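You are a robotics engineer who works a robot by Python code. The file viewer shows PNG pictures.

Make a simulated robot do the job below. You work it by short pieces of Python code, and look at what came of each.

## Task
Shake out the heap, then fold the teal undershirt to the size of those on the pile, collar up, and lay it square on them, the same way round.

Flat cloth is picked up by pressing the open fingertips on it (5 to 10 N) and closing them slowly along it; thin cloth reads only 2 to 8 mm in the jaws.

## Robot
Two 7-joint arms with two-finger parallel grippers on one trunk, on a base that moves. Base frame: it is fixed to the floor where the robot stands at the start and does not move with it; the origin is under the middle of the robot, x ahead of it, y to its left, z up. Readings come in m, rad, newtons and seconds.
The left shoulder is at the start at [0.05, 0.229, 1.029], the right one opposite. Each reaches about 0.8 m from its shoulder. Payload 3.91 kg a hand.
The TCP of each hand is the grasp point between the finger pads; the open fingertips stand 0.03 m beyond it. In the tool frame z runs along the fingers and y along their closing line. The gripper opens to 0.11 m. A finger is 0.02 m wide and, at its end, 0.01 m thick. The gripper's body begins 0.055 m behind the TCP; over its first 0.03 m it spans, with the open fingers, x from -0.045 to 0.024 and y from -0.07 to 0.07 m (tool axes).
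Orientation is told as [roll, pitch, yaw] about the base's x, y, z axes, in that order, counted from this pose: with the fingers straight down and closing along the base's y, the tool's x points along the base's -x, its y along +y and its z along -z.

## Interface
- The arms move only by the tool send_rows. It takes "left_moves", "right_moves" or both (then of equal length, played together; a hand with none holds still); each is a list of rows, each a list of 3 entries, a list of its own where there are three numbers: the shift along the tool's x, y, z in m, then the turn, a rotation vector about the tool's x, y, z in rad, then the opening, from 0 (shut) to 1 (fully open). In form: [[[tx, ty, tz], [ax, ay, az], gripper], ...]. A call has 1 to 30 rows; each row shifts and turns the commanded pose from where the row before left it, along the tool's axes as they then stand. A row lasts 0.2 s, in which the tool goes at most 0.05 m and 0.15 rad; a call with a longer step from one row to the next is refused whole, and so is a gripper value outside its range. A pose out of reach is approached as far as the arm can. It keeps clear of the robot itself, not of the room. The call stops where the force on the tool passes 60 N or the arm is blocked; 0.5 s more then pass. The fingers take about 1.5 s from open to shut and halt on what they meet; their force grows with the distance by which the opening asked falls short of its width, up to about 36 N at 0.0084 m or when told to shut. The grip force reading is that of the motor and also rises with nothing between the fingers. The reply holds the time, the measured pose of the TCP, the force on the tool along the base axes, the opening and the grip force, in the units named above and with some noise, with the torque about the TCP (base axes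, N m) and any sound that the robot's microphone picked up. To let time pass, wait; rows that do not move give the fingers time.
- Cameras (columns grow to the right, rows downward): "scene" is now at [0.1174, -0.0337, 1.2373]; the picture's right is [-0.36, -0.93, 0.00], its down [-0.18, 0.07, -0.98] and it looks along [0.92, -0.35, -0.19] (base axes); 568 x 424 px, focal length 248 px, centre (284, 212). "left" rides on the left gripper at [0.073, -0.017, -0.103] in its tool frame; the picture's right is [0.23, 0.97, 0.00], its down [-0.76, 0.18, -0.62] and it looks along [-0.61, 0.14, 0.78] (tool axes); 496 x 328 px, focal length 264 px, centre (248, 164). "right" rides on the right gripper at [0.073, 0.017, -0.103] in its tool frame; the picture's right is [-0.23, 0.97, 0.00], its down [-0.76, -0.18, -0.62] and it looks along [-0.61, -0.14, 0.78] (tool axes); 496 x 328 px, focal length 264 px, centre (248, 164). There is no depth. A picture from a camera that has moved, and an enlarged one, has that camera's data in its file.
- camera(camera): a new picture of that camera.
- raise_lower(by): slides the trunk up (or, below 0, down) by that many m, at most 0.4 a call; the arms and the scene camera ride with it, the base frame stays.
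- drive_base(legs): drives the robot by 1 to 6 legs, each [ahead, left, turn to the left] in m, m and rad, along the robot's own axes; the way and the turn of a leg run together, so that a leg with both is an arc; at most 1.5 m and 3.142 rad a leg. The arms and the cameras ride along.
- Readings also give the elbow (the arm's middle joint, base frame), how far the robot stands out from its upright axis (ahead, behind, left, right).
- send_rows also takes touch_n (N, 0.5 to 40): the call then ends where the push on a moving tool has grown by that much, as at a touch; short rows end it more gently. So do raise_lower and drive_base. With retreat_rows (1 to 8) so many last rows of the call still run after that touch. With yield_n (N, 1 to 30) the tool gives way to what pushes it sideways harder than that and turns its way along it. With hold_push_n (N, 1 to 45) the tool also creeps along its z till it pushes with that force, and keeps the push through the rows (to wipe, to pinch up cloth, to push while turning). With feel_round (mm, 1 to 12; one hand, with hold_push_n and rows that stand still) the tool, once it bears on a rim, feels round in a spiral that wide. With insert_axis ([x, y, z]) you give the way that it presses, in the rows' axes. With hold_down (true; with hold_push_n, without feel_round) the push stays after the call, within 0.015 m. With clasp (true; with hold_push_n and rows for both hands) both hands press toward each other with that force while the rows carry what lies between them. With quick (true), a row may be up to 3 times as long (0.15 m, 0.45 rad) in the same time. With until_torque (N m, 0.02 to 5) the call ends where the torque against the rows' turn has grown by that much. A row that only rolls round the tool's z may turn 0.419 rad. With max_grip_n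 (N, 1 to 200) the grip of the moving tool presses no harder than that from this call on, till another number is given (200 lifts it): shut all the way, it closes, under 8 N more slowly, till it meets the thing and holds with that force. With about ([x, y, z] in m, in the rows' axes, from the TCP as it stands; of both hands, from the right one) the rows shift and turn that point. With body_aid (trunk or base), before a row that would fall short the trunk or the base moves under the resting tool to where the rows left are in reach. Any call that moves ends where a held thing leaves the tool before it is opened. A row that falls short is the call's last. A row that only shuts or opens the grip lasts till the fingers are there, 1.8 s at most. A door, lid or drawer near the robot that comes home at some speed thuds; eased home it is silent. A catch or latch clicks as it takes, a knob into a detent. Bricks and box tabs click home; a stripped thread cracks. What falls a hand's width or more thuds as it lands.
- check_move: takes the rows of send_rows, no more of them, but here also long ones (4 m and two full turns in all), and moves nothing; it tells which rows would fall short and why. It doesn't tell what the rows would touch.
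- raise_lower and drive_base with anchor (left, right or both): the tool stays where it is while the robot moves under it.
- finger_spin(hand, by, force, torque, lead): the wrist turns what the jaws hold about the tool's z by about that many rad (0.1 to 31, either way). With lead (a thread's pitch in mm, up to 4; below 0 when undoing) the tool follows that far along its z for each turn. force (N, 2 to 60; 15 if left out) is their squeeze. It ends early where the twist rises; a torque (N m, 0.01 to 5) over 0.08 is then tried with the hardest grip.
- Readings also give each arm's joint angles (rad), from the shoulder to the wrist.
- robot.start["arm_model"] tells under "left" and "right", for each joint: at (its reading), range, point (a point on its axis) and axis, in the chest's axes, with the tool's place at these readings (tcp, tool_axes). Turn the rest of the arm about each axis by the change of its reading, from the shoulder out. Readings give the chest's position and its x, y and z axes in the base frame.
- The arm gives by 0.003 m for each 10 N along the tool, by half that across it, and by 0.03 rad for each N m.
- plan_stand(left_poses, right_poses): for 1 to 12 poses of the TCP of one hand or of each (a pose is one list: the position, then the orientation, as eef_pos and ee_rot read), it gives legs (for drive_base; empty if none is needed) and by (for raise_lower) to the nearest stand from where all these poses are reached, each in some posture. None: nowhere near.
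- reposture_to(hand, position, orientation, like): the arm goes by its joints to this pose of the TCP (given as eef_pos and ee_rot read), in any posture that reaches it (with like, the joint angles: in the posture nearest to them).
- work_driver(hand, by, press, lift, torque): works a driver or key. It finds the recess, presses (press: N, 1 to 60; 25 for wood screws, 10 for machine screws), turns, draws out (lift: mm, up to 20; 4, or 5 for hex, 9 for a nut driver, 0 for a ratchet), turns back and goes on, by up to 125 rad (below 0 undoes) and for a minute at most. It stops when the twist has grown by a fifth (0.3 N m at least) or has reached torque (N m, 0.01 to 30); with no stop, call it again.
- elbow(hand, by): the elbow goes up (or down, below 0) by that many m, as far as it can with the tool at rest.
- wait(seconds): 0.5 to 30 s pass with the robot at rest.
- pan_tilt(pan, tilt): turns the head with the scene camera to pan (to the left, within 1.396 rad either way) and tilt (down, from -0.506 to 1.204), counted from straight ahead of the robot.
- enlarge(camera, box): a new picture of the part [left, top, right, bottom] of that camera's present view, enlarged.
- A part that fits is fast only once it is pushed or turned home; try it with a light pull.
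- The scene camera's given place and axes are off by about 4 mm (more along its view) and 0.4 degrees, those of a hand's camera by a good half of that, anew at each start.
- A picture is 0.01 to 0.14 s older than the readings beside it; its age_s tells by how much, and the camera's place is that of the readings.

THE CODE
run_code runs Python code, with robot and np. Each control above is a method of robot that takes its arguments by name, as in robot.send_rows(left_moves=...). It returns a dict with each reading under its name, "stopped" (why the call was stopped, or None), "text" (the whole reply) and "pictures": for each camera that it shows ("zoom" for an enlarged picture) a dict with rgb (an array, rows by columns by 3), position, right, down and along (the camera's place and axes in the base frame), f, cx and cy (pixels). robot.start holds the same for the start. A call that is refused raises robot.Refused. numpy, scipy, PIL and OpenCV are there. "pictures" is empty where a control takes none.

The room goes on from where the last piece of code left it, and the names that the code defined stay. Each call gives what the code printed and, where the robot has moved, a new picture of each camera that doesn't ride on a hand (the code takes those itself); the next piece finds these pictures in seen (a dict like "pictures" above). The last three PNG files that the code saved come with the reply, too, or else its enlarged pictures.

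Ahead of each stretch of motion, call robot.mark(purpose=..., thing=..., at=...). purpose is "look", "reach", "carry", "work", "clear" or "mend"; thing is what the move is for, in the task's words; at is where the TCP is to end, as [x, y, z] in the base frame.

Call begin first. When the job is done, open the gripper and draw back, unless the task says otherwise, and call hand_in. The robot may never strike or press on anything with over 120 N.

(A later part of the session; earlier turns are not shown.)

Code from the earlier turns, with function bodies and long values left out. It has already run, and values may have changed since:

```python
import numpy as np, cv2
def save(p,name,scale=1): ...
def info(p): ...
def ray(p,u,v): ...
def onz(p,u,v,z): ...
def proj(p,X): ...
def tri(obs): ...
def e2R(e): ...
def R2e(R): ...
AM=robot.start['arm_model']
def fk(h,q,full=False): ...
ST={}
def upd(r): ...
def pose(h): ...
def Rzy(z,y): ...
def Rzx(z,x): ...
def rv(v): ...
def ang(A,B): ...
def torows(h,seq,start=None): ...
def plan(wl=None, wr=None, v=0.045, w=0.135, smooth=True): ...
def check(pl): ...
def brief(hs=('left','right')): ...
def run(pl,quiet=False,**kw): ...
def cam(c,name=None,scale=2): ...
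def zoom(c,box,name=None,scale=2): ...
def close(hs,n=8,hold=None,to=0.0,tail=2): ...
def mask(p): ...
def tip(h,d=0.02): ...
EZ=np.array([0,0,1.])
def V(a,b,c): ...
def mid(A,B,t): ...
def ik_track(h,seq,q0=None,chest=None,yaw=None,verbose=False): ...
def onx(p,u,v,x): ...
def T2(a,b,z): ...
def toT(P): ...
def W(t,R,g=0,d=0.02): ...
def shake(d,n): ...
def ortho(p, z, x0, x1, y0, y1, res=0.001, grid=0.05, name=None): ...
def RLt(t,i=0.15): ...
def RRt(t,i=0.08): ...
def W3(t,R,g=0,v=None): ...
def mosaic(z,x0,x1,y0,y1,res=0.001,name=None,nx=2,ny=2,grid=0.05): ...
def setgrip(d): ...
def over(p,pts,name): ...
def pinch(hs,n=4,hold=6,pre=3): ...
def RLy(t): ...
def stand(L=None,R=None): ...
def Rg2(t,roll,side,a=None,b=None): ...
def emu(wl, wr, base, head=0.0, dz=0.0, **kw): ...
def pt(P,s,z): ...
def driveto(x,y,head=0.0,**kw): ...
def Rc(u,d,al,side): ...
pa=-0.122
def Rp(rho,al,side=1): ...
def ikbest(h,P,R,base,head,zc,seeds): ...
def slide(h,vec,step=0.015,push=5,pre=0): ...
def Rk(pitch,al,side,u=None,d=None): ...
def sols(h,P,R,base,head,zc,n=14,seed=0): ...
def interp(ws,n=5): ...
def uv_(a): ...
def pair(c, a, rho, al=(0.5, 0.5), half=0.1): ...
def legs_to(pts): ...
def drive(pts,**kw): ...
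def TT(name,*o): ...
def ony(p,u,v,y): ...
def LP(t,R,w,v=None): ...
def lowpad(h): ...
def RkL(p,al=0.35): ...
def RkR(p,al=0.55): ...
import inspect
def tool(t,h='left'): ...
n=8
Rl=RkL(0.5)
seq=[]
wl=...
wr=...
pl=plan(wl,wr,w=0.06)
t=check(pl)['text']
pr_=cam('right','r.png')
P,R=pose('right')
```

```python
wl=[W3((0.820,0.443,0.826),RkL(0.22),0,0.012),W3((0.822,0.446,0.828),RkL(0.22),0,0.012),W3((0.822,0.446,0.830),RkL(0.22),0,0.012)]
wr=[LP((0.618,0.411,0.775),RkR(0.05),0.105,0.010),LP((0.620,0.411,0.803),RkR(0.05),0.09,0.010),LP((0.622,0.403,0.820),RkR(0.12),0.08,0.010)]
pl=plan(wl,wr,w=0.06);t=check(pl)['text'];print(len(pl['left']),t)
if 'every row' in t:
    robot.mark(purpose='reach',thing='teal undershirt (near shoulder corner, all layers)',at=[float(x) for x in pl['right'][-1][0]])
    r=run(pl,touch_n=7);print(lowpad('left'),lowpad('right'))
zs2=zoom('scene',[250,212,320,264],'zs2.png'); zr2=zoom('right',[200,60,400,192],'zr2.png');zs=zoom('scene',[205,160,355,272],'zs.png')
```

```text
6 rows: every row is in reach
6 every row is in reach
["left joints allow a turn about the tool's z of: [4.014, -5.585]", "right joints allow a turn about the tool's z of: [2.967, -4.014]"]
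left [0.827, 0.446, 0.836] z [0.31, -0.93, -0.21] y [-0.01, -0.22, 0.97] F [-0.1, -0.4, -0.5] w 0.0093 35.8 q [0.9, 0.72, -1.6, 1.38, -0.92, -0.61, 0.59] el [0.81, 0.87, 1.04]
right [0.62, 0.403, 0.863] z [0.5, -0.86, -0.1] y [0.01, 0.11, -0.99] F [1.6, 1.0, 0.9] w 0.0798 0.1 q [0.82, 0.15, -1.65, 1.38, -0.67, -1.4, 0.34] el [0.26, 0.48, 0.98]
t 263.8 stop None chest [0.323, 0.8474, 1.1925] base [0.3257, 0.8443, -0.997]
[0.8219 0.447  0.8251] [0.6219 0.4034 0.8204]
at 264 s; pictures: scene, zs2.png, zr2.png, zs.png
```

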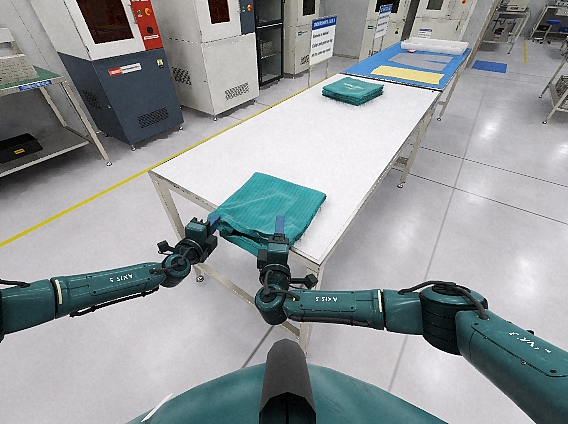

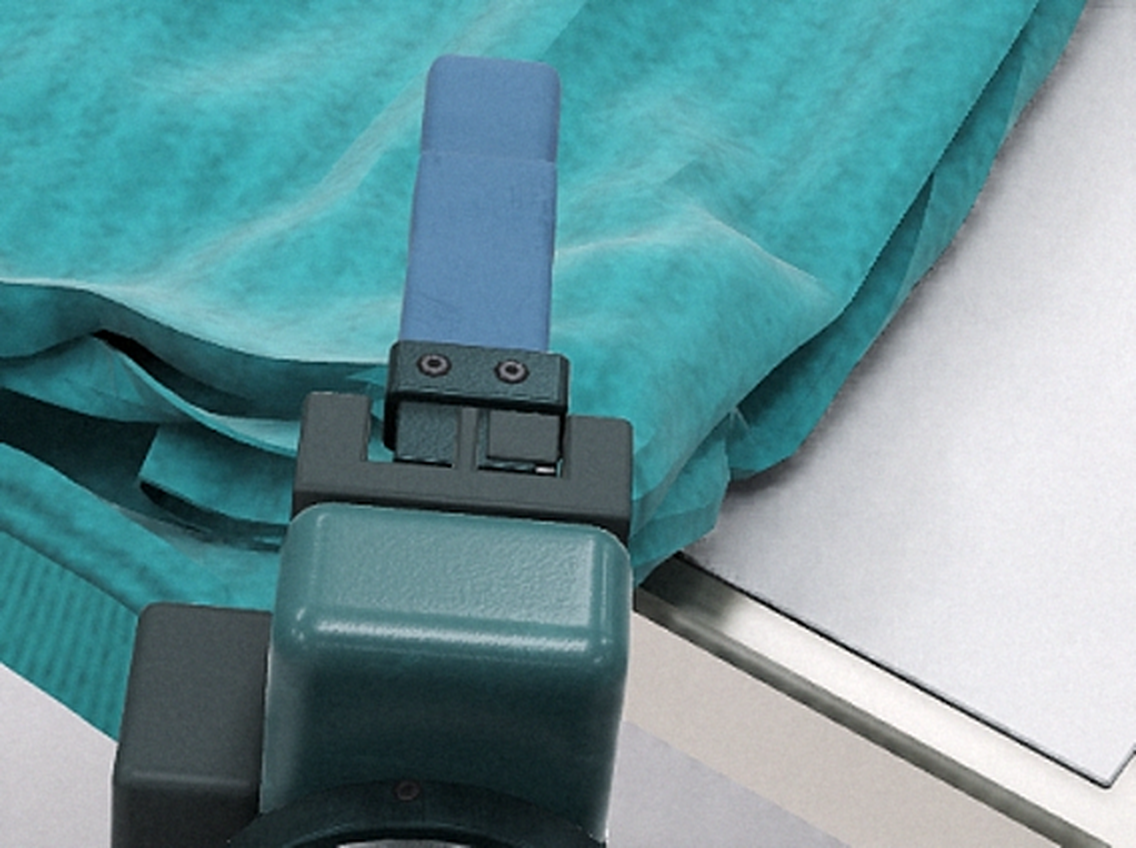

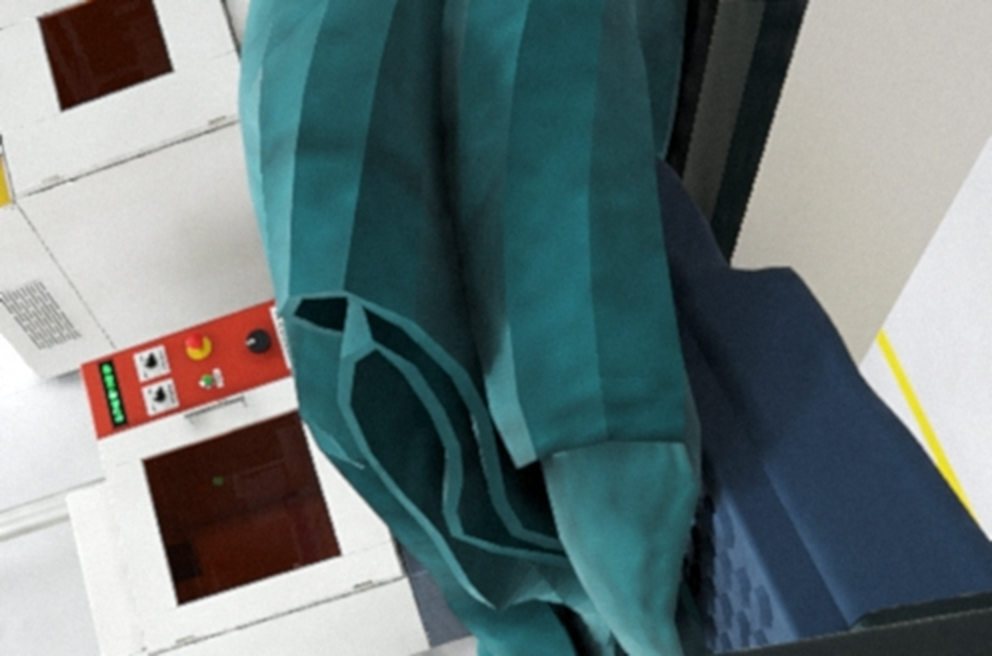

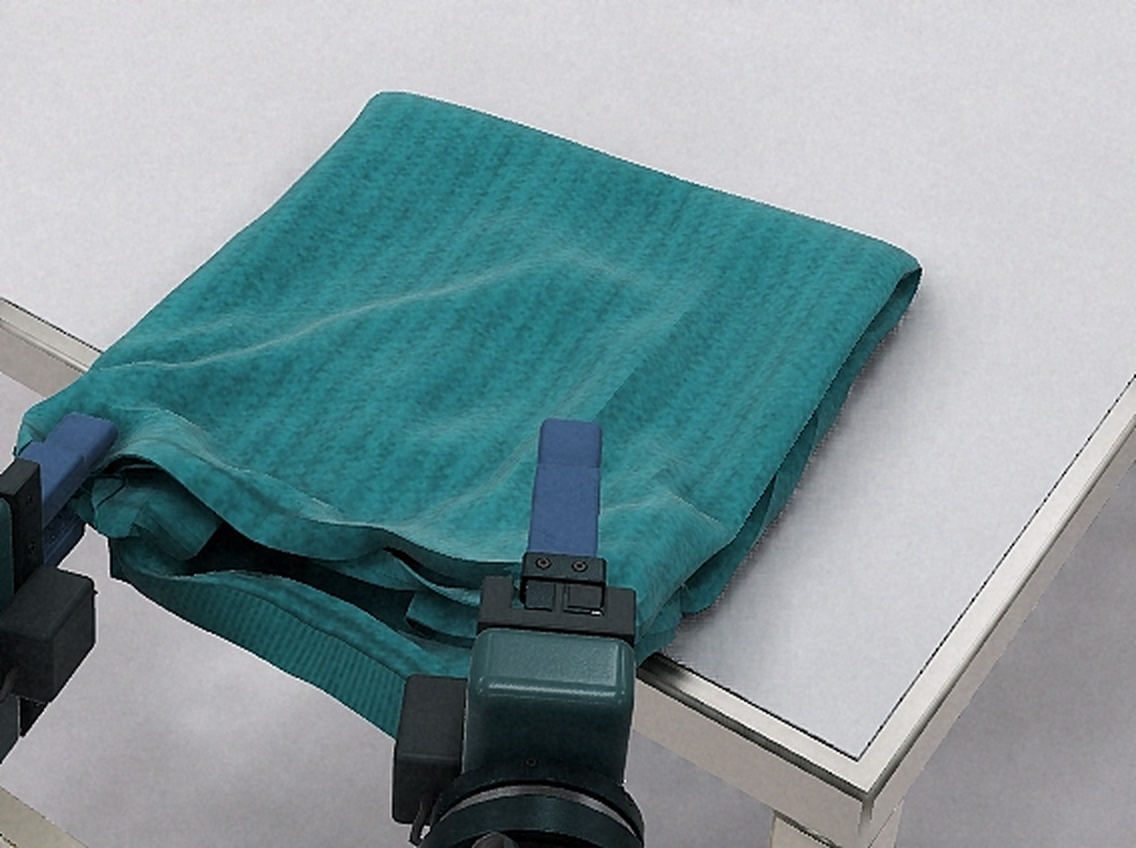

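```python
P,R=pose('right')
for nm,uv in [('hemcorner',(290,310)),('apex',(370,345)),('v1',(345,400)),('v2',(450,440)),('v3',(455,535)),('v4',(490,605)),('out',(520,535)),('shcorner',(520,465)),('sh',(690,445)),('sh2',(640,650))]:
    o,d=ray(zr2,uv[0]/2,uv[1]/2);ot=R.T@(o-P);dt=R.T@d
    print(nm,[(toT(o+d*(x-ot[0])/dt[0]).round(3).tolist(),round(float((ot+dt*(x-ot[0])/dt[0])[2]),3)) for x in (0.025,0.015,0.005,-0.005)])
for z in (0.83,0.84,0.85):
    print(z,[(toT(onz(zs2,u/2,v/2,z)).round(3).tolist(),tool(toT(onz(zs2,u/2,v/2,z)),'right').tolist()) for u,v in [(385,385),(295,425),(140,483),(285,550)]])
```

```text
hemcorner [([0.576, 0.427, 0.854], -0.017), ([0.594, 0.417, 0.854], 0.0), ([0.611, 0.407, 0.855], 0.018), ([0.629, 0.397, 0.855], 0.036)]
apex [([0.572, 0.434, 0.849], -0.024), ([0.589, 0.425, 0.848], -0.008), ([0.606, 0.416, 0.848], 0.008), ([0.623, 0.408, 0.847], 0.025)]
v1 [([0.569, 0.439, 0.852], -0.031), ([0.585, 0.431, 0.852], -0.016), ([0.602, 0.423, 0.852], -0.001), ([0.618, 0.416, 0.852], 0.014)]
v2 [([0.565, 0.445, 0.846], -0.037), ([0.581, 0.438, 0.845], -0.024), ([0.597, 0.432, 0.844], -0.01), ([0.612, 0.426, 0.843], 0.004)]
v3 [([0.561, 0.452, 0.848], -0.046), ([0.575, 0.448, 0.847], -0.034), ([0.59, 0.443, 0.846], -0.023), ([0.605, 0.438, 0.846], -0.011)]
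v4 [([0.557, 0.458, 0.848], -0.052), ([0.572, 0.454, 0.847], -0.042), ([0.586, 0.45, 0.846], -0.031), ([0.6, 0.447, 0.845], -0.021)]
out [([0.56, 0.454, 0.845], -0.047), ([0.575, 0.449, 0.843], -0.036), ([0.589, 0.445, 0.842], -0.024), ([0.604, 0.44, 0.84], -0.012)]
shcorner [([0.563, 0.448, 0.843], -0.041), ([0.579, 0.443, 0.841], -0.028), ([0.594, 0.437, 0.839], -0.015), ([0.609, 0.432, 0.838], -0.002)]
sh [([0.563, 0.45, 0.834], -0.042), ([0.578, 0.445, 0.83], -0.029), ([0.593, 0.44, 0.826], -0.017), ([0.608, 0.435, 0.822], -0.004)]
sh2 [([0.555, 0.462, 0.841], -0.057), ([0.568, 0.46, 0.839], -0.048), ([0.582, 0.457, 0.837], -0.038), ([0.595, 0.455, 0.835], -0.029)]
0.83 [([0.647, 0.403, 0.83], [-0.022, 0.03, 0.043]), ([0.654, 0.419, 0.83], [-0.036, 0.032, 0.033]), ([0.668, 0.444, 0.83], [-0.061, 0.035, 0.019]), ([0.639, 0.442, 0.83], [-0.035, 0.035, 0.006])]
0.84 [([0.641, 0.41, 0.84], [-0.021, 0.021, 0.033]), ([0.648, 0.426, 0.84], [-0.035, 0.023, 0.023]), ([0.662, 0.45, 0.84], [-0.059, 0.026, 0.009]), ([0.633, 0.448, 0.84], [-0.034, 0.025, -0.003])]
0.85 [([0.636, 0.417, 0.85], [-0.021, 0.012, 0.023]), ([0.643, 0.432, 0.85], [-0.035, 0.014, 0.014]), ([0.656, 0.456, 0.85], [-0.058, 0.017, 0.0]), ([0.628, 0.454, 0.85], [-0.033, 0.016, -0.012])]
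at 264 s; pictures: none, as the robot has not moved
```

```python
n=9;seq=[]
for i in list(range(1,n+1))+[n,n]:
    s=i/n;w_=0.08*(1-s);k=min(1,s*2)
    e=LP((0.622-0.001*k,0.403-0.005*k,0.820+0.005*s),RkR(0.12+0.16*k),w_);seq.append((e[0],e[1],max(0.0,e[2])))
pl={'right':seq};t=check(pl)['text']
if 'every row' in t:
    robot.mark(purpose='reach',thing='teal undershirt (near shoulder corner, all layers)',at=[float(x) for x in seq[-1][0]])
    r=run(pl);print(lowpad('right'))
zs2=zoom('scene',[250,212,320,264],'zs2.png'); zr2=zoom('right',[170,60,370,192],'zr2.png');m=mosaic(0.82,0.5,0.92,0.08,0.55,0.0005,'m.png')
```

```text
11 rows: every row is in reach
['left_mean force: [-0.08, -0.45, -0.47]', 'right_mean force: [1.26, 0.93, 1.03]', "right joints allow a turn about the tool's z of: [2.967, -4.014]"]
right [0.62, 0.401, 0.832] z [0.5, -0.84, -0.24] y [0.01, 0.28, -0.96] F [1.3, 1.0, 0.9] w 0.0072 32.0 q [0.78, 0.16, -1.6, 1.36, -0.58, -1.31, 0.38] el [0.25, 0.48, 0.97]
t 266.3 stop None chest [0.323, 0.8474, 1.1925] base [0.3257, 0.8443, -0.997]
[0.6212 0.3984 0.8216]
at 267 s; pictures: scene, zs2.png, zr2.png, m.png
```

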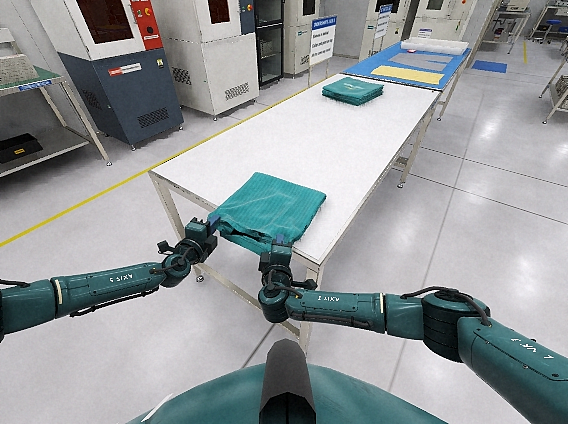

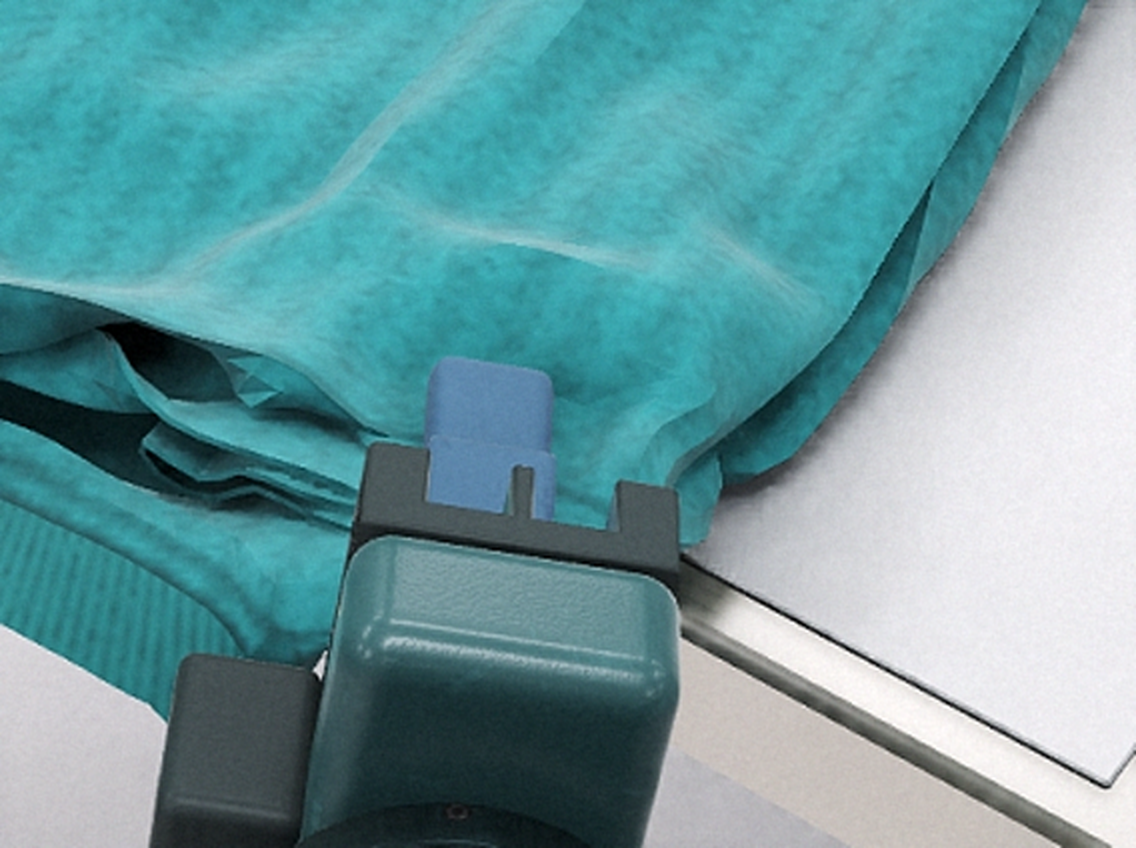

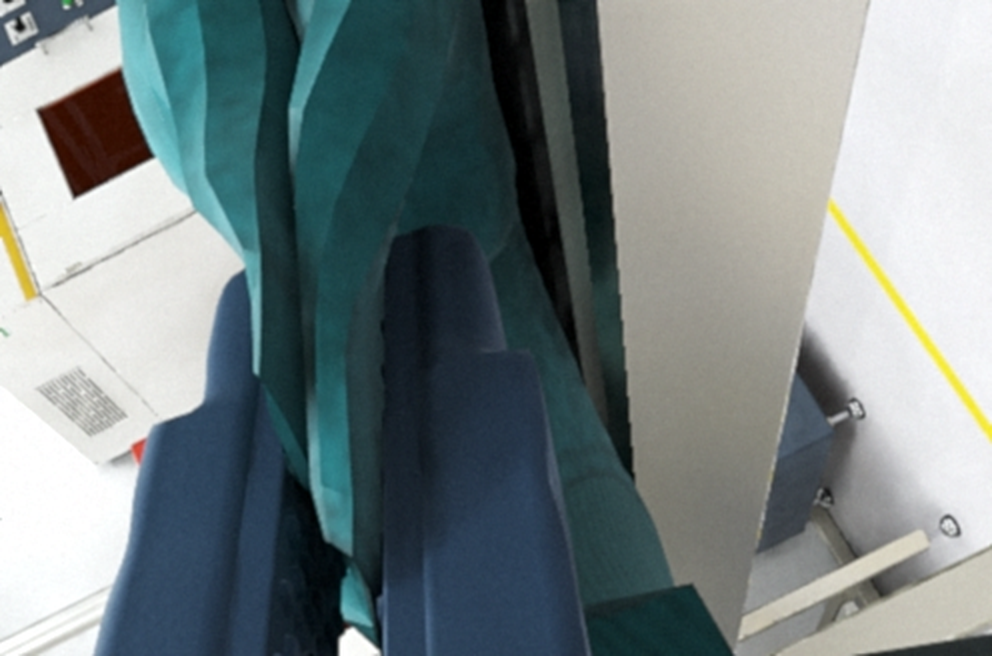

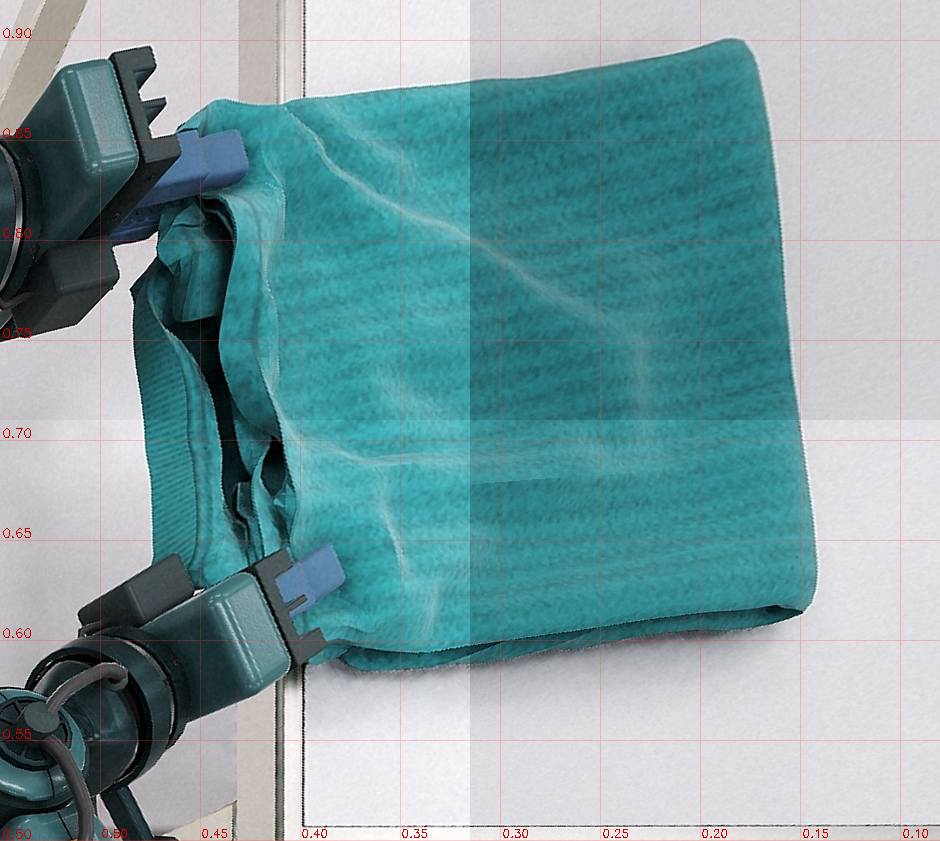

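```python
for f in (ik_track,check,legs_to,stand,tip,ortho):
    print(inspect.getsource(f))
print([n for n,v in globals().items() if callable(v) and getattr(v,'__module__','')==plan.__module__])
import json
for h in ('left','right'):
    m=robot.start['arm_model'][h]
    print(h,[ (j['range']) for j in m['joints']] if 'joints' in m else m)
print(tip('left'),tip('right'))
```

```text
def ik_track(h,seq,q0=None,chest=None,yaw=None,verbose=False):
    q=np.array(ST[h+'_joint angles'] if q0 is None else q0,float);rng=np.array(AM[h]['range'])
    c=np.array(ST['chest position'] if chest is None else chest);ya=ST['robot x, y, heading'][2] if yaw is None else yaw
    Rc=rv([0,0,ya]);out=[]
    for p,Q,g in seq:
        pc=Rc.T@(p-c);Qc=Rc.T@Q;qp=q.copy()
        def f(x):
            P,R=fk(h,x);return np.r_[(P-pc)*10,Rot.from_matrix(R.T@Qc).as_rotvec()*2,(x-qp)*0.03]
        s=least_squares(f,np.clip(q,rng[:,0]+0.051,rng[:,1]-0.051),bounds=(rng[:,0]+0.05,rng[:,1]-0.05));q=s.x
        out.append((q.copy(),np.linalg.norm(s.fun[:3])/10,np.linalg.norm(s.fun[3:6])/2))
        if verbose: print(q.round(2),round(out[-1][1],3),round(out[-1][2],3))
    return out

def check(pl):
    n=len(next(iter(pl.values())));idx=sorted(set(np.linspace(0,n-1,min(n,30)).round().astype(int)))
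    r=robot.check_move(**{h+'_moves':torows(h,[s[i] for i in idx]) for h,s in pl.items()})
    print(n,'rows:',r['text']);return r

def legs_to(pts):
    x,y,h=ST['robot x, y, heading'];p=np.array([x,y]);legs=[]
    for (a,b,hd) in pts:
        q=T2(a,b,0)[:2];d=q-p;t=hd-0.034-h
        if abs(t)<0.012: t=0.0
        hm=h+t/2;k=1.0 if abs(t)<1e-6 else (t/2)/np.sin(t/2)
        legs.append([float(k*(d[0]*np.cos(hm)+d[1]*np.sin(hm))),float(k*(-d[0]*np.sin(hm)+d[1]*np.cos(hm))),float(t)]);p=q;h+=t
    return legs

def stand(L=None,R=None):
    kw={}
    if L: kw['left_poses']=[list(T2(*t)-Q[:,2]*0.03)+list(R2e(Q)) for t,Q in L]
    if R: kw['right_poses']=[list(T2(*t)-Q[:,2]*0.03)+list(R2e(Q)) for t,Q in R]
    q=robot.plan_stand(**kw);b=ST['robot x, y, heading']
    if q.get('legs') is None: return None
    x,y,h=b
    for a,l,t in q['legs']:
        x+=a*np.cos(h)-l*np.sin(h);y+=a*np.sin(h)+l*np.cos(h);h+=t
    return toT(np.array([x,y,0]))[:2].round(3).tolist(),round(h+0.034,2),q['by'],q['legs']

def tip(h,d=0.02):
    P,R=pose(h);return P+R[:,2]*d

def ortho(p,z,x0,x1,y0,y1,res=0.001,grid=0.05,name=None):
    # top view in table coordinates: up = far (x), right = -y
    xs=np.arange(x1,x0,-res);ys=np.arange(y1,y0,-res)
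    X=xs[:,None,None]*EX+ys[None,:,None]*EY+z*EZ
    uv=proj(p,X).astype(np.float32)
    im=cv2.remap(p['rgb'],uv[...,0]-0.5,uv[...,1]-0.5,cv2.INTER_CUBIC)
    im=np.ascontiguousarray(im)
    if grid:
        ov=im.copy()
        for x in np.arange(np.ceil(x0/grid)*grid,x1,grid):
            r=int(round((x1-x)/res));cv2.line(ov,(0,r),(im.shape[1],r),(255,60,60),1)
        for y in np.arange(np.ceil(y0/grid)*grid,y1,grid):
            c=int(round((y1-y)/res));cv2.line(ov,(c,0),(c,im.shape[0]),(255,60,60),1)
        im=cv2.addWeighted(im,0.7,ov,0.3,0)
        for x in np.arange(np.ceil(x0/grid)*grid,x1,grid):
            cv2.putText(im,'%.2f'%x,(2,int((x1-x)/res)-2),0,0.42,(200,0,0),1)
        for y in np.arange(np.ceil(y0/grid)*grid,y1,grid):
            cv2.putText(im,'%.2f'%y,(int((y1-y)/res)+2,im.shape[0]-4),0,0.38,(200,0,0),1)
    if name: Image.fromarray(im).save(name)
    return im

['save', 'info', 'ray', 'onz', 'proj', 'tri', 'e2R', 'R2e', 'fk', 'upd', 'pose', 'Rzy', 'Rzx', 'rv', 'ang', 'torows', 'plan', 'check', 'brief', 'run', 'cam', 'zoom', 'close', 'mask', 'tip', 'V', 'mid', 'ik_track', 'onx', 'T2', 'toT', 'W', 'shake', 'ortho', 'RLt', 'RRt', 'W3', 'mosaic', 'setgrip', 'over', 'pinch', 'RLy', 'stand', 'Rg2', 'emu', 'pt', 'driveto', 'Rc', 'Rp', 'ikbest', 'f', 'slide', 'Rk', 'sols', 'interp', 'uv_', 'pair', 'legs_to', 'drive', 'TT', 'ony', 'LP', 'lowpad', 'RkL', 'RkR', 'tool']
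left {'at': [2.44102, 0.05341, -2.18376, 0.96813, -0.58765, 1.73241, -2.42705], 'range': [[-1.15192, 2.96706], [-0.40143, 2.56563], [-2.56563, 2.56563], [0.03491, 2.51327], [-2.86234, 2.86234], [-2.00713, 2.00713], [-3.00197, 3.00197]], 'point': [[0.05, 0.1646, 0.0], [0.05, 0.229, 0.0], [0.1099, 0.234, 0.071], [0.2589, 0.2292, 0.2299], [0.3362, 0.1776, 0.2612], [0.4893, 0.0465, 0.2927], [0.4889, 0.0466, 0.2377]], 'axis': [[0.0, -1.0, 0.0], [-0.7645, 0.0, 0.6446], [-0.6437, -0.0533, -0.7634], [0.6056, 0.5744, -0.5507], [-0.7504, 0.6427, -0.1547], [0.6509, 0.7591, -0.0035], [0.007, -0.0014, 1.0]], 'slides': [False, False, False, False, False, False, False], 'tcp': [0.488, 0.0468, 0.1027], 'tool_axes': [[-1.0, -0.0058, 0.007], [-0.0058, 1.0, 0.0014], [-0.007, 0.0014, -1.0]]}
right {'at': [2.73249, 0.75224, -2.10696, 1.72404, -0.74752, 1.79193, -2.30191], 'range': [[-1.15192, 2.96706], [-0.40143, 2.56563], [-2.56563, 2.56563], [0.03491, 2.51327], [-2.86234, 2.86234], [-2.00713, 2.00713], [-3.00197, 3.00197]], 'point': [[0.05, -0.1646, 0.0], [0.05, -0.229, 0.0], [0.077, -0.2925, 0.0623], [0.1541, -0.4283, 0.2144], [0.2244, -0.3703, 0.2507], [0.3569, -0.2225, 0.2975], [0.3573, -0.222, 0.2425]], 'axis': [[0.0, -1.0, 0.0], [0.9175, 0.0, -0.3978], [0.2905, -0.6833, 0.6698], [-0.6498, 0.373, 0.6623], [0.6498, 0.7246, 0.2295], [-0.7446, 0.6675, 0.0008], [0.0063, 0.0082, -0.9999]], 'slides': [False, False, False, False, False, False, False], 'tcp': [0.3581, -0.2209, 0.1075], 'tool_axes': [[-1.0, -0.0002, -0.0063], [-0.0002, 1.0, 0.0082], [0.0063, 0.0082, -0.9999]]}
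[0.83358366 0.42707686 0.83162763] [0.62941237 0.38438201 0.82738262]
at 267 s; pictures: none, as the robot has not moved
```

```python
AL=(0.24,0.44);HALF=0.1025;OFF=0.012
def pair2(c,a,rho,rc=None,al=None,g=0,half=None,off=None,v=None,drho=0.0):
    al=AL if al is None else al;half=HALF if half is None else half;off=OFF if off is None else off
    rc=rho if rc is None else rc
    u,d=uv_(a);C=T2(*c);fc=-EZ*np.cos(rc)+d*np.sin(rc);out=[]
    for s,al_,r_ in((1,al[0],rho+drho),(-1,al[1],rho)):
        R=Rc(u,-EZ*np.cos(r_)+d*np.sin(r_),al_,s);out.append((C+u*half*s-fc*off*s-R[:,2]*0.03,R,g)+((v,) if v else ()))
    return out
def two(ws): return [w[0] for w in ws],[w[1] for w in ws]
cL=toT(tip('left',0.03));cR=toT(tip('right',0.03));c0=(cL+cR)/2;print(cL,cR,c0)
w0=pair2(c0,0.11,-1.32,-1.45)
for h,w in zip(('left','right'),w0):
    P,R=pose(h);print(h,(toT(w[0])-toT(P)).round(4),round(ang(R,w[1]),3))
lift=[pair2((0.722,0.415,0.88),0.11,-1.10,-1.2),pair2((0.722,0.40,0.98),0.11,-0.70,-0.7),pair2((0.72,0.385,1.08),0.09,-0.30,-0.2),pair2((0.70,0.39,1.16),-0.2,-0.12,0),pair2((0.66,0.41,1.20),-0.75,-0.05,0)]
pl=plan(*two(lift),v=0.025,w=0.10);check(pl)
for h in pl:
    o=ik_track(h,pl[h]);print(h);[print(x[0].round(2),round(x[1],3),round(x[2],3)) for x in o[::4]+o[-1:]]
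```

```text
[0.82203893 0.446017   0.82954144] [0.62121961 0.39737007 0.82502393] [0.72162927 0.42169353 0.82728268]
left [ 0.0003 -0.0014  0.0002] 0.038
right [-0.      0.0014  0.0005] 0.044
23 rows: left hand would fall short: row 17, 18, 19, 20, 21, 23 (row 17: the arm is stretched; short by 0.013 m and 0.07 rad; no clear posture reaches the last pose from here; it does with the base 0.1 m ahead and 0.0 to the left; it does with the tool turned by [-0.367, -0.367, 0.035] rad about the base axes; with body_aid the robot looks for a place from which the rows are in reach)
left
[ 1.01  0.76 -1.68  1.47 -0.65 -0.59  0.4 ] 0.0 0.0
[ 1.61  0.72 -2.08  1.62  0.39 -0.6  -0.18] 0.0 0.0
[ 1.91  0.55 -2.14  1.45  1.36 -0.77 -0.93] 0.0 0.0
[ 1.94  0.29 -1.99  0.93  1.77 -1.27 -1.45] 0.0 0.0
[ 1.91 -0.12 -1.92  0.13  1.86 -1.59 -2.14] 0.007 0.034
[ 1.97 -0.16 -1.89  0.13  1.9  -1.6  -2.45] 0.015 0.07
[ 1.98 -0.2  -1.88  0.13  1.92 -1.61 -2.6 ] 0.015 0.072
right
[ 0.81  0.19 -1.56  1.45 -0.48 -1.32  0.31] 0.0 0.0
[ 0.93  0.27 -1.35  1.69 -0.01 -1.39  0.08] 0.0 0.0
[ 1.07  0.27 -1.09  1.7   0.48 -1.51 -0.08] 0.0 0.0
[ 1.23  0.2  -0.86  1.52  0.85 -1.69 -0.16] 0.0 0.0
[ 1.36  0.11 -0.74  1.52  0.92 -1.96  0.22] 0.0 0.0
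[ 1.6   0.14 -0.98  1.58  1.15 -1.96  0.83] 0.0 0.0
[ 1.7   0.12 -1.09  1.59  1.25 -1.96  1.11] 0.0 0.0
at 267 s; pictures: scene
```

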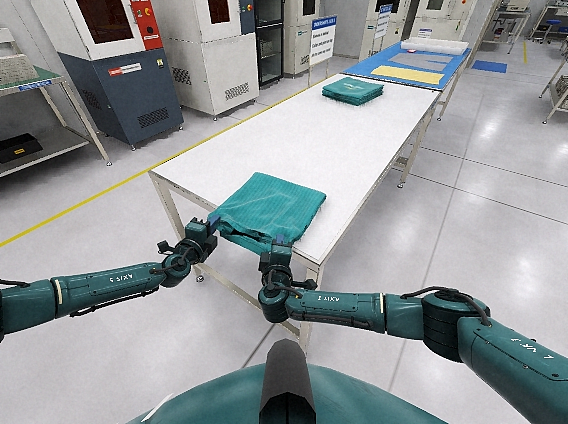

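```python
def chest_of(bx,by,hd,z=1.19): return T2(bx,by,z),hd-0.034
def track(ws,base,z,q0):
    c,ya=chest_of(*base,z);res={}
    for i,h in enumerate(('left','right')):
        seq=[]
        for A,B in zip(ws[:-1],ws[1:]):
            for t in (0,0.5): seq.append((A[i][0]*(1-t)+B[i][0]*t,mid(A[i][1],B[i][1],t),0))
        seq.append(ws[-1][i][:3])
        res[h]=ik_track(h,seq,q0[h],c,ya)
    return res
qc={'left':[1.94,0.29,-1.99,0.93,1.77,-1.27,-1.9],'right':[1.6,0.14,-0.98,1.4,1.15,-1.7,0.83]}
uP2,dP2=uv_(pa);PC=np.array([0.965,-0.88]);Ffold=np.array([0.983,-0.7235])
def at_s(s,h,lat=0.0): # fingertips' middle, s from the pile's fold edge toward its collar, h over its top
    return (Ffold[0]+s*np.sin(pa)+lat*np.cos(pa),Ffold[1]-s*np.cos(pa)+lat*np.sin(pa),0.855+h)
print(at_s(0.27,0.03))
for hd in (-0.15,-0.3,-0.45,-0.6):
  for z in (1.19,1.1):
    for al in ((0.24,0.44),(0.4,0.5)):
        out=[]
        for rho in (0.4,0.6,0.8,1.0):
            ws=[pair2(at_s(0.17,0.14),pa,0.2,0.6,al),pair2(at_s(0.265,0.035),pa,rho,1.2,al)]
            o=track(ws,(0.335,-0.985,hd),z,qc)
            out.append([ (round(max(x[1] for x in o[h][:1]),3),round(o[h][-1][1],3),round(o[h][-1][2],2)) for h in o])
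        print(hd,z,al,out)
```

```text
(np.float64(0.9501416523706121), np.float64(-0.9914931510152196), 0.885)
-0.15 1.19 (0.24, 0.44) [[(np.float64(0.002), np.float64(0.028), np.float64(0.12)), (np.float64(0.0), np.float64(0.0), np.float64(0.0))], [(np.float64(0.002), np.float64(0.037), np.float64(0.17)), (np.float64(0.0), np.float64(0.0), np.float64(0.0))], [(np.float64(0.002), np.float64(0.047), np.float64(0.22)), (np.float64(0.0), np.float64(0.0), np.float64(0.0))], [(np.float64(0.002), np.float64(0.058), np.float64(0.27)), (np.float64(0.0), np.float64(0.0), np.float64(0.0))]]
-0.15 1.19 (0.4, 0.5) [[(np.float64(0.0), np.float64(0.011), np.float64(0.05)), (np.float64(0.0), np.float64(0.0), np.float64(0.0))], [(np.float64(0.0), np.float64(0.021), np.float64(0.09)), (np.float64(0.0), np.float64(0.0), np.float64(0.0))], [(np.float64(0.0), np.float64(0.032), np.float64(0.14)), (np.float64(0.0), np.float64(0.0), np.float64(0.0))], [(np.float64(0.0), np.float64(0.042), np.float64(0.19)), (np.float64(0.0), np.float64(0.0), np.float64(0.0))]]
-0.15 1.1 (0.24, 0.44) [[(np.float64(0.007), np.float64(0.023), np.float64(0.11)), (np.float64(0.0), np.float64(0.0), np.float64(0.0))], [(np.float64(0.007), np.float64(0.031), np.float64(0.15)), (np.float64(0.0), np.float64(0.0), np.float64(0.0))], [(np.float64(0.007), np.float64(0.04), np.float64(0.19)), (np.float64(0.0), np.float64(0.0), np.float64(0.0))], [(np.float64(0.007), np.float64(0.049), np.float64(0.23)), (np.float64(0.0), np.float64(0.0), np.float64(0.0))]]
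-0.15 1.1 (0.4, 0.5) [[(np.float64(0.0), np.float64(0.006), np.float64(0.03)), (np.float64(0.0), np.float64(0.0), np.float64(0.0))], [(np.float64(0.0), np.float64(0.014), np.float64(0.07)), (np.float64(0.0), np.float64(0.0), np.float64(0.0))], [(np.float64(0.0), np.float64(0.023), np.float64(0.11)), (np.float64(0.0), np.float64(0.0), np.float64(0.0))], [(np.float64(0.0), np.float64(0.032), np.float64(0.15)), (np.float64(0.0), np.float64(0.0), np.float64(0.0))]]
-0.3 1.19 (0.24, 0.44) [[(np.float64(0.0), np.float64(0.008), np.float64(0.04)), (np.float64(0.008), np.float64(0.0), np.float64(0.0))], [(np.float64(0.0), np.float64(0.018), np.float64(0.09)), (np.float64(0.008), np.float64(0.0), np.float64(0.0))], [(np.float64(0.0), np.float64(0.029), np.float64(0.14)), (np.float64(0.008), np.float64(0.0), np.float64(0.0))], [(np.float64(0.0), np.float64(0.04), np.float64(0.19)), (np.float64(0.008), np.float64(0.0), np.float64(0.0))]]
-0.3 1.19 (0.4, 0.5) [[(np.float64(0.0), np.float64(0.0), np.float64(0.0)), (np.float64(0.006), np.float64(0.0), np.float64(0.0))], [(np.float64(0.0), np.float64(0.002), np.float64(0.01)), (np.float64(0.006), np.float64(0.0), np.float64(0.0))], [(np.float64(0.0), np.float64(0.013), np.float64(0.06)), (np.float64(0.006), np.float64(0.0), np.float64(0.0))], [(np.float64(0.0), np.float64(0.024), np.float64(0.11)), (np.float64(0.006), np.float64(0.0), np.float64(0.0))]]
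-0.3 1.1 (0.24, 0.44) [[(np.float64(0.0), np.float64(0.004), np.float64(0.02)), (np.float64(0.009), np.float64(0.0), np.float64(0.0))], [(np.float64(0.0), np.float64(0.013), np.float64(0.06)), (np.float64(0.009), np.float64(0.0), np.float64(0.0))], [(np.float64(0.0), np.float64(0.021), np.float64(0.1)), (np.float64(0.009), np.float64(0.0), np.float64(0.0))], [(np.float64(0.0), np.float64(0.03), np.float64(0.14)), (np.float64(0.009), np.float64(0.0), np.float64(0.0))]]
-0.3 1.1 (0.4, 0.5) [[(np.float64(0.0), np.float64(0.0), np.float64(0.0)), (np.float64(0.007), np.float64(0.0), np.float64(0.0))], [(np.float64(0.0), np.float64(0.0), np.float64(0.0)), (np.float64(0.007), np.float64(0.0), np.float64(0.0))], [(np.float64(0.0), np.float64(0.004), np.float64(0.02)), (np.float64(0.007), np.float64(0.0), np.float64(0.0))], [(np.float64(0.0), np.float64(0.013), np.float64(0.06)), (np.float64(0.007), np.float64(0.0), np.float64(0.0))]]
-0.45 1.19 (0.24, 0.44) [[(np.float64(0.0), np.float64(0.0), np.float64(0.0)), (np.float64(0.038), np.float64(0.0), np.float64(0.0))], [(np.float64(0.0), np.float64(0.0), np.float64(0.0)), (np.float64(0.038), np.float64(0.0), np.float64(0.0))], [(np.float64(0.0), np.float64(0.011), np.float64(0.05)), (np.float64(0.038), np.float64(0.0), np.float64(0.0))], [(np.float64(0.0), np.float64(0.022), np.float64(0.1)), (np.float64(0.038), np.float64(0.0), np.float64(0.0))]]
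-0.45 1.19 (0.4, 0.5) [[(np.float64(0.0), np.float64(0.0), np.float64(0.0)), (np.float64(0.036), np.float64(0.0), np.float64(0.0))], [(np.float64(0.0), np.float64(0.0), np.float64(0.0)), (np.float64(0.036), np.float64(0.0), np.float64(0.0))], [(np.float64(0.0), np.float64(0.0), np.float64(0.0)), (np.float64(0.036), np.float64(0.0), np.float64(0.0))], [(np.float64(0.0), np.float64(0.006), np.float64(0.03)), (np.float64(0.036), np.float64(0.0), np.float64(0.0))]]
-0.45 1.1 (0.24, 0.44) [[(np.float64(0.0), np.float64(0.0), np.float64(0.0)), (np.float64(0.038), np.float64(0.0), np.float64(0.0))], [(np.float64(0.0), np.float64(0.0), np.float64(0.0)), (np.float64(0.038), np.float64(0.0), np.float64(0.0))], [(np.float64(0.0), np.float64(0.003), np.float64(0.01)), (np.float64(0.038), np.float64(0.0), np.float64(0.0))], [(np.float64(0.0), np.float64(0.012), np.float64(0.06)), (np.float64(0.038), np.float64(0.0), np.float64(0.0))]]
-0.45 1.1 (0.4, 0.5) [[(np.float64(0.0), np.float64(0.0), np.float64(0.0)), (np.float64(0.036), np.float64(0.0), np.float64(0.0))], [(np.float64(0.0), np.float64(0.0), np.float64(0.0)), (np.float64(0.036), np.float64(0.0), np.float64(0.0))], [(np.float64(0.0), np.float64(0.0), np.float64(0.0)), (np.float64(0.036), np.float64(0.0), np.float64(0.0))], [(np.float64(0.0), np.float64(0.0), np.float64(0.0)), (np.float64(0.036), np.float64(0.0), np.float64(0.0))]]
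-0.6 1.19 (0.24, 0.44) [[(np.float64(0.0), np.float64(0.0), np.float64(0.0)), (np.float64(0.07), np.float64(0.003), np.float64(0.01))], [(np.float64(0.0), np.float64(0.0), np.float64(0.0)), (np.float64(0.07), np.float64(0.0), np.float64(0.0))], [(np.float64(0.0), np.float64(0.0), np.float64(0.0)), (np.float64(0.07), np.float64(0.0), np.float64(0.0))], [(np.float64(0.0), np.float64(0.004), np.float64(0.02)), (np.float64(0.07), np.float64(0.0), np.float64(0.0))]]
-0.6 1.19 (0.4, 0.5) [[(np.float64(0.0), np.float64(0.0), np.float64(0.0)), (np.float64(0.068), np.float64(0.0), np.float64(0.0))], [(np.float64(0.0), np.float64(0.0), np.float64(0.0)), (np.float64(0.068), np.float64(0.0), np.float64(0.0))], [(np.float64(0.0), np.float64(0.0), np.float64(0.0)), (np.float64(0.068), np.float64(0.0), np.float64(0.0))], [(np.float64(0.0), np.float64(0.0), np.float64(0.0)), (np.float64(0.068), np.float64(0.0), np.float64(0.0))]]
-0.6 1.1 (0.24, 0.44) [[(np.float64(0.0), np.float64(0.0), np.float64(0.0)), (np.float64(0.07), np.float64(0.001), np.float64(0.0))], [(np.float64(0.0), np.float64(0.0), np.float64(0.0)), (np.float64(0.07), np.float64(0.0), np.float64(0.0))], [(np.float64(0.0), np.float64(0.0), np.float64(0.0)), (np.float64(0.07), np.float64(0.0), np.float64(0.0))], [(np.float64(0.0), np.float64(0.0), np.float64(0.0)), (np.float64(0.07), np.float64(0.0), np.float64(0.0))]]
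-0.6 1.1 (0.4, 0.5) [[(np.float64(0.0), np.float64(0.0), np.float64(0.0)), (np.float64(0.068), np.float64(0.0), np.float64(0.0))], [(np.float64(0.0), np.float64(0.0), np.float64(0.0)), (np.float64(0.068), np.float64(0.0), np.float64(0.0))], [(np.float64(0.0), np.float64(0.0), np.float64(0.0)), (np.float64(0.068), np.float64(0.0), np.float64(0.0))], [(np.float64(0.0), np.float64(0.0), np.float64(0.0)), (np.float64(0.068), np.float64(0.0), np.float64(0.0))]]
at 267 s; pictures: none, as the robot has not moved
```

```python
print({k:v for k,v in ST.items() if k not in('pictures','text','arm_model') and not k.startswith(('left','right'))})
print([k for k in robot.start])
# wrist point in tool frame and arm length
for h in ('left','right'):
    m=AM[h];Rt=np.array(m['tool_axes']).T;print(h,Rt.T@(np.array(m['point'][5])-np.array(m['tcp'])),np.linalg.norm(np.array(m['point'][3])-m['point'][1])+np.linalg.norm(np.array(m['point'][5])-m['point'][3]))
def wd(w,base,z):
    c,ya=chest_of(*base,z);Q=rv([0,0,ya]);return [round(float(np.linalg.norm(e[0]-e[1][:,2]*0.19-(c+Q@np.array([0.05,0.229*s,0])))),3) for e,s in zip(w,(1,-1))]
def best(w,z,bx=0.335,ymin=-0.985):
    c=[(max(wd(w,(bx,by,hd),z)),round(by,3),round(hd,2),wd(w,(bx,by,hd),z)) for by in np.arange(ymin,-0.55,0.02) for hd in np.arange(-1.0,0.3,0.05)]
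    return min(c)
for al in ((0.24,0.44),(0.4,0.5),(0.5,0.6)):
    for rho in (-0.1,0.2,0.5):
        print('start',al,rho,best(pair2(at_s(0,0.30),pa,rho,0,al),1.19))
    print('mid',al,best(pair2(at_s(0.14,0.17),pa,0.45,0.5,al),1.19))
    for rho in (0.8,1.0,1.2):
        print('end',al,rho,best(pair2(at_s(0.265,0.035),pa,rho,1.3,al),1.19),best(pair2(at_s(0.265,0.035),pa,rho,1.3,al),1.1))
```

```text
{'stopped': None, 'clock': 266.3, 'trunk travel left (down, up)': [-0.412, 0.091], 'robot x, y, heading': [0.3257, 0.8443, -0.997], 'stands out': [0.65, 0.3, 0.48, 0.32], 'chest position': [0.323, 0.8474, 1.1925], 'chest axes': [[0.5439, -0.8392, 0.0], [0.8392, 0.5439, 0.0001], [0.0, -0.0001, 1.0]], 'head pan, tilt': [0.002, 0.75], 'stopped in row 7 (left hand)': "the force on the tool changed by as much as was asked; the commanded pose now lies on the row's line, as far along as the tool got", 'cut short': 'leg 2'}
['stopped', 'text', 'clock', 'left_eef_pos', 'left_ee_rot', 'left_force', 'left_wrist_torque', 'left_gripper_width', 'left_gripper_force', 'left_joint angles', 'left_elbow', 'right_eef_pos', 'right_ee_rot', 'right_force', 'right_wrist_torque', 'right_gripper_width', 'right_gripper_force', 'right_joint angles', 'right_elbow', 'trunk travel left (down, up)', 'robot x, y, heading', 'stands out', 'chest position', 'chest axes', 'head pan, tilt', 'pictures', 'arm_model']
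left [ 3.1740000e-05 -4.1540000e-05 -1.9000952e-01] 0.6113116931496361
right [ 3.3200000e-06 -4.1760000e-05 -1.9000168e-01] 0.6113286382694092
start (0.24, 0.44) -0.1 (0.599, np.float64(-0.665), np.float64(-0.6), [0.599, 0.599])
start (0.24, 0.44) 0.2 (0.593, np.float64(-0.725), np.float64(-0.6), [0.592, 0.593])
start (0.24, 0.44) 0.5 (0.582, np.float64(-0.805), np.float64(-0.55), [0.582, 0.582])
mid (0.24, 0.44) (0.552, np.float64(-0.925), np.float64(-0.55), [0.55, 0.552])
end (0.24, 0.44) 0.8 (0.566, np.float64(-0.985), np.float64(-0.8), [0.555, 0.566]) (0.547, np.float64(-0.985), np.float64(-0.8), [0.538, 0.547])
end (0.24, 0.44) 1.0 (0.577, np.float64(-0.985), np.float64(-0.8), [0.577, 0.57]) (0.554, np.float64(-0.985), np.float64(-0.85), [0.544, 0.554])
end (0.24, 0.44) 1.2 (0.589, np.float64(-0.985), np.float64(-0.85), [0.589, 0.588]) (0.561, np.float64(-0.985), np.float64(-0.85), [0.561, 0.558])
start (0.4, 0.5) -0.1 (0.578, np.float64(-0.685), np.float64(-0.5), [0.578, 0.578])
start (0.4, 0.5) 0.2 (0.572, np.float64(-0.745), np.float64(-0.5), [0.571, 0.572])
start (0.4, 0.5) 0.5 (0.56, np.float64(-0.745), np.float64(-0.6), [0.56, 0.56])
mid (0.4, 0.5) (0.531, np.float64(-0.865), np.float64(-0.6), [0.531, 0.53])
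end (0.4, 0.5) 0.8 (0.546, np.float64(-0.985), np.float64(-0.7), [0.546, 0.541]) (0.528, np.float64(-0.985), np.float64(-0.7), [0.528, 0.52])
end (0.4, 0.5) 1.0 (0.557, np.float64(-0.985), np.float64(-0.75), [0.557, 0.553]) (0.534, np.float64(-0.985), np.float64(-0.75), [0.534, 0.527])
end (0.4, 0.5) 1.2 (0.571, np.float64(-0.985), np.float64(-0.8), [0.569, 0.571]) (0.54, np.float64(-0.985), np.float64(-0.8), [0.54, 0.54])
start (0.5, 0.6) -0.1 (0.558, np.float64(-0.605), np.float64(-0.65), [0.558, 0.558])
start (0.5, 0.6) 0.2 (0.552, np.float64(-0.685), np.float64(-0.6), [0.552, 0.55])
start (0.5, 0.6) 0.5 (0.542, np.float64(-0.765), np.float64(-0.55), [0.54, 0.542])
mid (0.5, 0.6) (0.514, np.float64(-0.885), np.float64(-0.55), [0.512, 0.514])
end (0.5, 0.6) 0.8 (0.529, np.float64(-0.985), np.float64(-0.7), [0.528, 0.529]) (0.508, np.float64(-0.985), np.float64(-0.7), [0.508, 0.507])
end (0.5, 0.6) 1.0 (0.541, np.float64(-0.985), np.float64(-0.75), [0.539, 0.541]) (0.514, np.float64(-0.985), np.float64(-0.75), [0.514, 0.514])
end (0.5, 0.6) 1.2 (0.558, np.float64(-0.985), np.float64(-0.8), [0.55, 0.558]) (0.526, np.float64(-0.985), np.float64(-0.8), [0.52, 0.526])
at 267 s; pictures: none, as the robot has not moved
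```

```python
for al in ((0.24,0.44),(0.35,0.5),(0.45,0.55)):
  for r0,r1 in ((0.3,0.8),(0.5,0.8),(0.5,1.0)):
    for z0,z1 in ((1.19,1.19),(1.27,1.12)):
        ws=pair2(at_s(0,0.29),pa,r0,0,al);we=pair2(at_s(0.265,0.035),pa,r1,1.3,al)
        c=[(max(wd(ws,(0.335,by,hd),z0)+wd(we,(0.335,by,hd),z1)),round(float(by),3),round(float(hd),2),wd(ws,(0.335,by,hd),z0),wd(we,(0.335,by,hd),z1)) for by in np.arange(-0.95,-0.7,0.01) for hd in np.arange(-0.9,-0.2,0.025)]
        print(al,r0,r1,z0,z1,min(c))
```

```text
(0.24, 0.44) 0.3 0.8 1.19 1.19 (0.65, -0.84, -0.77, [0.529, 0.65], [0.65, 0.557])
(0.24, 0.44) 0.3 0.8 1.27 1.12 (0.638, -0.84, -0.77, [0.509, 0.638], [0.637, 0.541])
(0.24, 0.44) 0.5 0.8 1.19 1.19 (0.636, -0.86, -0.77, [0.523, 0.636], [0.636, 0.556])
(0.24, 0.44) 0.5 0.8 1.27 1.12 (0.625, -0.85, -0.8, [0.503, 0.625], [0.625, 0.545])
(0.24, 0.44) 0.5 1.0 1.19 1.19 (0.645, -0.86, -0.85, [0.512, 0.645], [0.644, 0.579])
(0.24, 0.44) 0.5 1.0 1.27 1.12 (0.633, -0.87, -0.8, [0.499, 0.633], [0.632, 0.549])
(0.35, 0.5) 0.3 0.8 1.19 1.19 (0.636, -0.81, -0.85, [0.499, 0.636], [0.634, 0.566])
(0.35, 0.5) 0.3 0.8 1.27 1.12 (0.624, -0.83, -0.77, [0.487, 0.624], [0.624, 0.531])
(0.35, 0.5) 0.5 0.8 1.19 1.19 (0.623, -0.86, -0.75, [0.503, 0.623], [0.622, 0.541])
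(0.35, 0.5) 0.5 0.8 1.27 1.12 (0.612, -0.84, -0.8, [0.481, 0.612], [0.611, 0.535])
(0.35, 0.5) 0.5 1.0 1.19 1.19 (0.631, -0.85, -0.85, [0.489, 0.631], [0.631, 0.571])
(0.35, 0.5) 0.5 1.0 1.27 1.12 (0.619, -0.85, -0.82, [0.475, 0.619], [0.619, 0.545])
(0.45, 0.55) 0.3 0.8 1.19 1.19 (0.624, -0.8, -0.85, [0.479, 0.624], [0.624, 0.559])
(0.45, 0.55) 0.3 0.8 1.27 1.12 (0.613, -0.82, -0.77, [0.467, 0.613], [0.613, 0.524])
(0.45, 0.55) 0.5 0.8 1.19 1.19 (0.612, -0.85, -0.75, [0.483, 0.612], [0.611, 0.534])
(0.45, 0.55) 0.5 0.8 1.27 1.12 (0.601, -0.86, -0.7, [0.472, 0.601], [0.601, 0.505])
(0.45, 0.55) 0.5 1.0 1.19 1.19 (0.62, -0.84, -0.85, [0.469, 0.62], [0.62, 0.564])
(0.45, 0.55) 0.5 1.0 1.27 1.12 (0.608, -0.84, -0.82, [0.456, 0.608], [0.608, 0.538])
at 267 s; pictures: none, as the robot has not moved
```

```python
for by,hd,w in ((-0.76,-0.55,'start'),(-0.76,-0.55,'mid'),(-0.955,-0.68,'mid'),(-0.955,-0.68,'end')):
    W_={'start':pair2(at_s(0,0.30),pa,0.2,0,(0.35,0.5)),'mid':pair2(at_s(0.14,0.17),pa,0.4,0.5,(0.35,0.5)),'end':pair2(at_s(0.265,0.035),pa,1.0,1.3,(0.3,0.46))}[w]
    print(w,by,wd(W_,(0.335,by,hd),1.19))
lift=[pair2((0.722,0.42,0.88),0.11,-1.10,-1.2),pair2((0.725,0.415,0.98),0.11,-0.72,-0.7),pair2((0.735,0.42,1.08),0.10,-0.36,-0.2,(0.28,0.46)),pair2((0.755,0.46,1.15),0.0,-0.15,0,(0.33,0.49))]
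print([wd(w,(0.297,0.855,-0.963),1.19) for w in lift])
pl=plan(*two(lift),v=0.025,w=0.10);t=check(pl)['text']
for h in pl:
    o=ik_track(h,pl[h]);print(h);[print(x[0].round(2),round(x[1],3),round(x[2],3)) for x in o[::4]+o[-1:]]
```

```text
start -0.76 [0.567, 0.587]
mid -0.76 [0.605, 0.499]
mid -0.955 [0.487, 0.582]
end -0.955 [0.608, 0.543]
[[0.448, 0.45], [0.451, 0.42], [0.522, 0.452], [0.558, 0.476]]
17 rows: every row is in reach
left
[ 1.01  0.76 -1.68  1.47 -0.65 -0.59  0.4 ] 0.0 0.0
[ 1.6   0.75 -2.07  1.65  0.36 -0.6  -0.18] 0.0 0.0
[ 1.94  0.62 -2.17  1.54  1.28 -0.75 -0.85] 0.0 0.0
[ 2.02  0.45 -2.06  1.21  1.7  -1.17 -1.31] 0.0 0.0
[ 2.09  0.36 -2.03  0.95  1.8  -1.47 -1.66] 0.0 0.0
[ 2.09  0.36 -2.03  0.95  1.8  -1.47 -1.66] 0.0 0.0
right
[ 0.81  0.19 -1.56  1.45 -0.48 -1.32  0.31] 0.0 0.0
[ 0.92  0.25 -1.36  1.7  -0.03 -1.41  0.08] 0.0 0.0
[ 1.05  0.23 -1.11  1.73  0.42 -1.55 -0.06] 0.0 0.0
[ 1.2   0.14 -0.88  1.59  0.75 -1.71 -0.11] 0.0 0.0
[ 1.33 -0.03 -0.76  1.47  0.87 -1.86  0.08] 0.0 0.0
[ 1.33 -0.03 -0.76  1.47  0.87 -1.86  0.08] 0.0 0.0
at 267 s; pictures: scene
```

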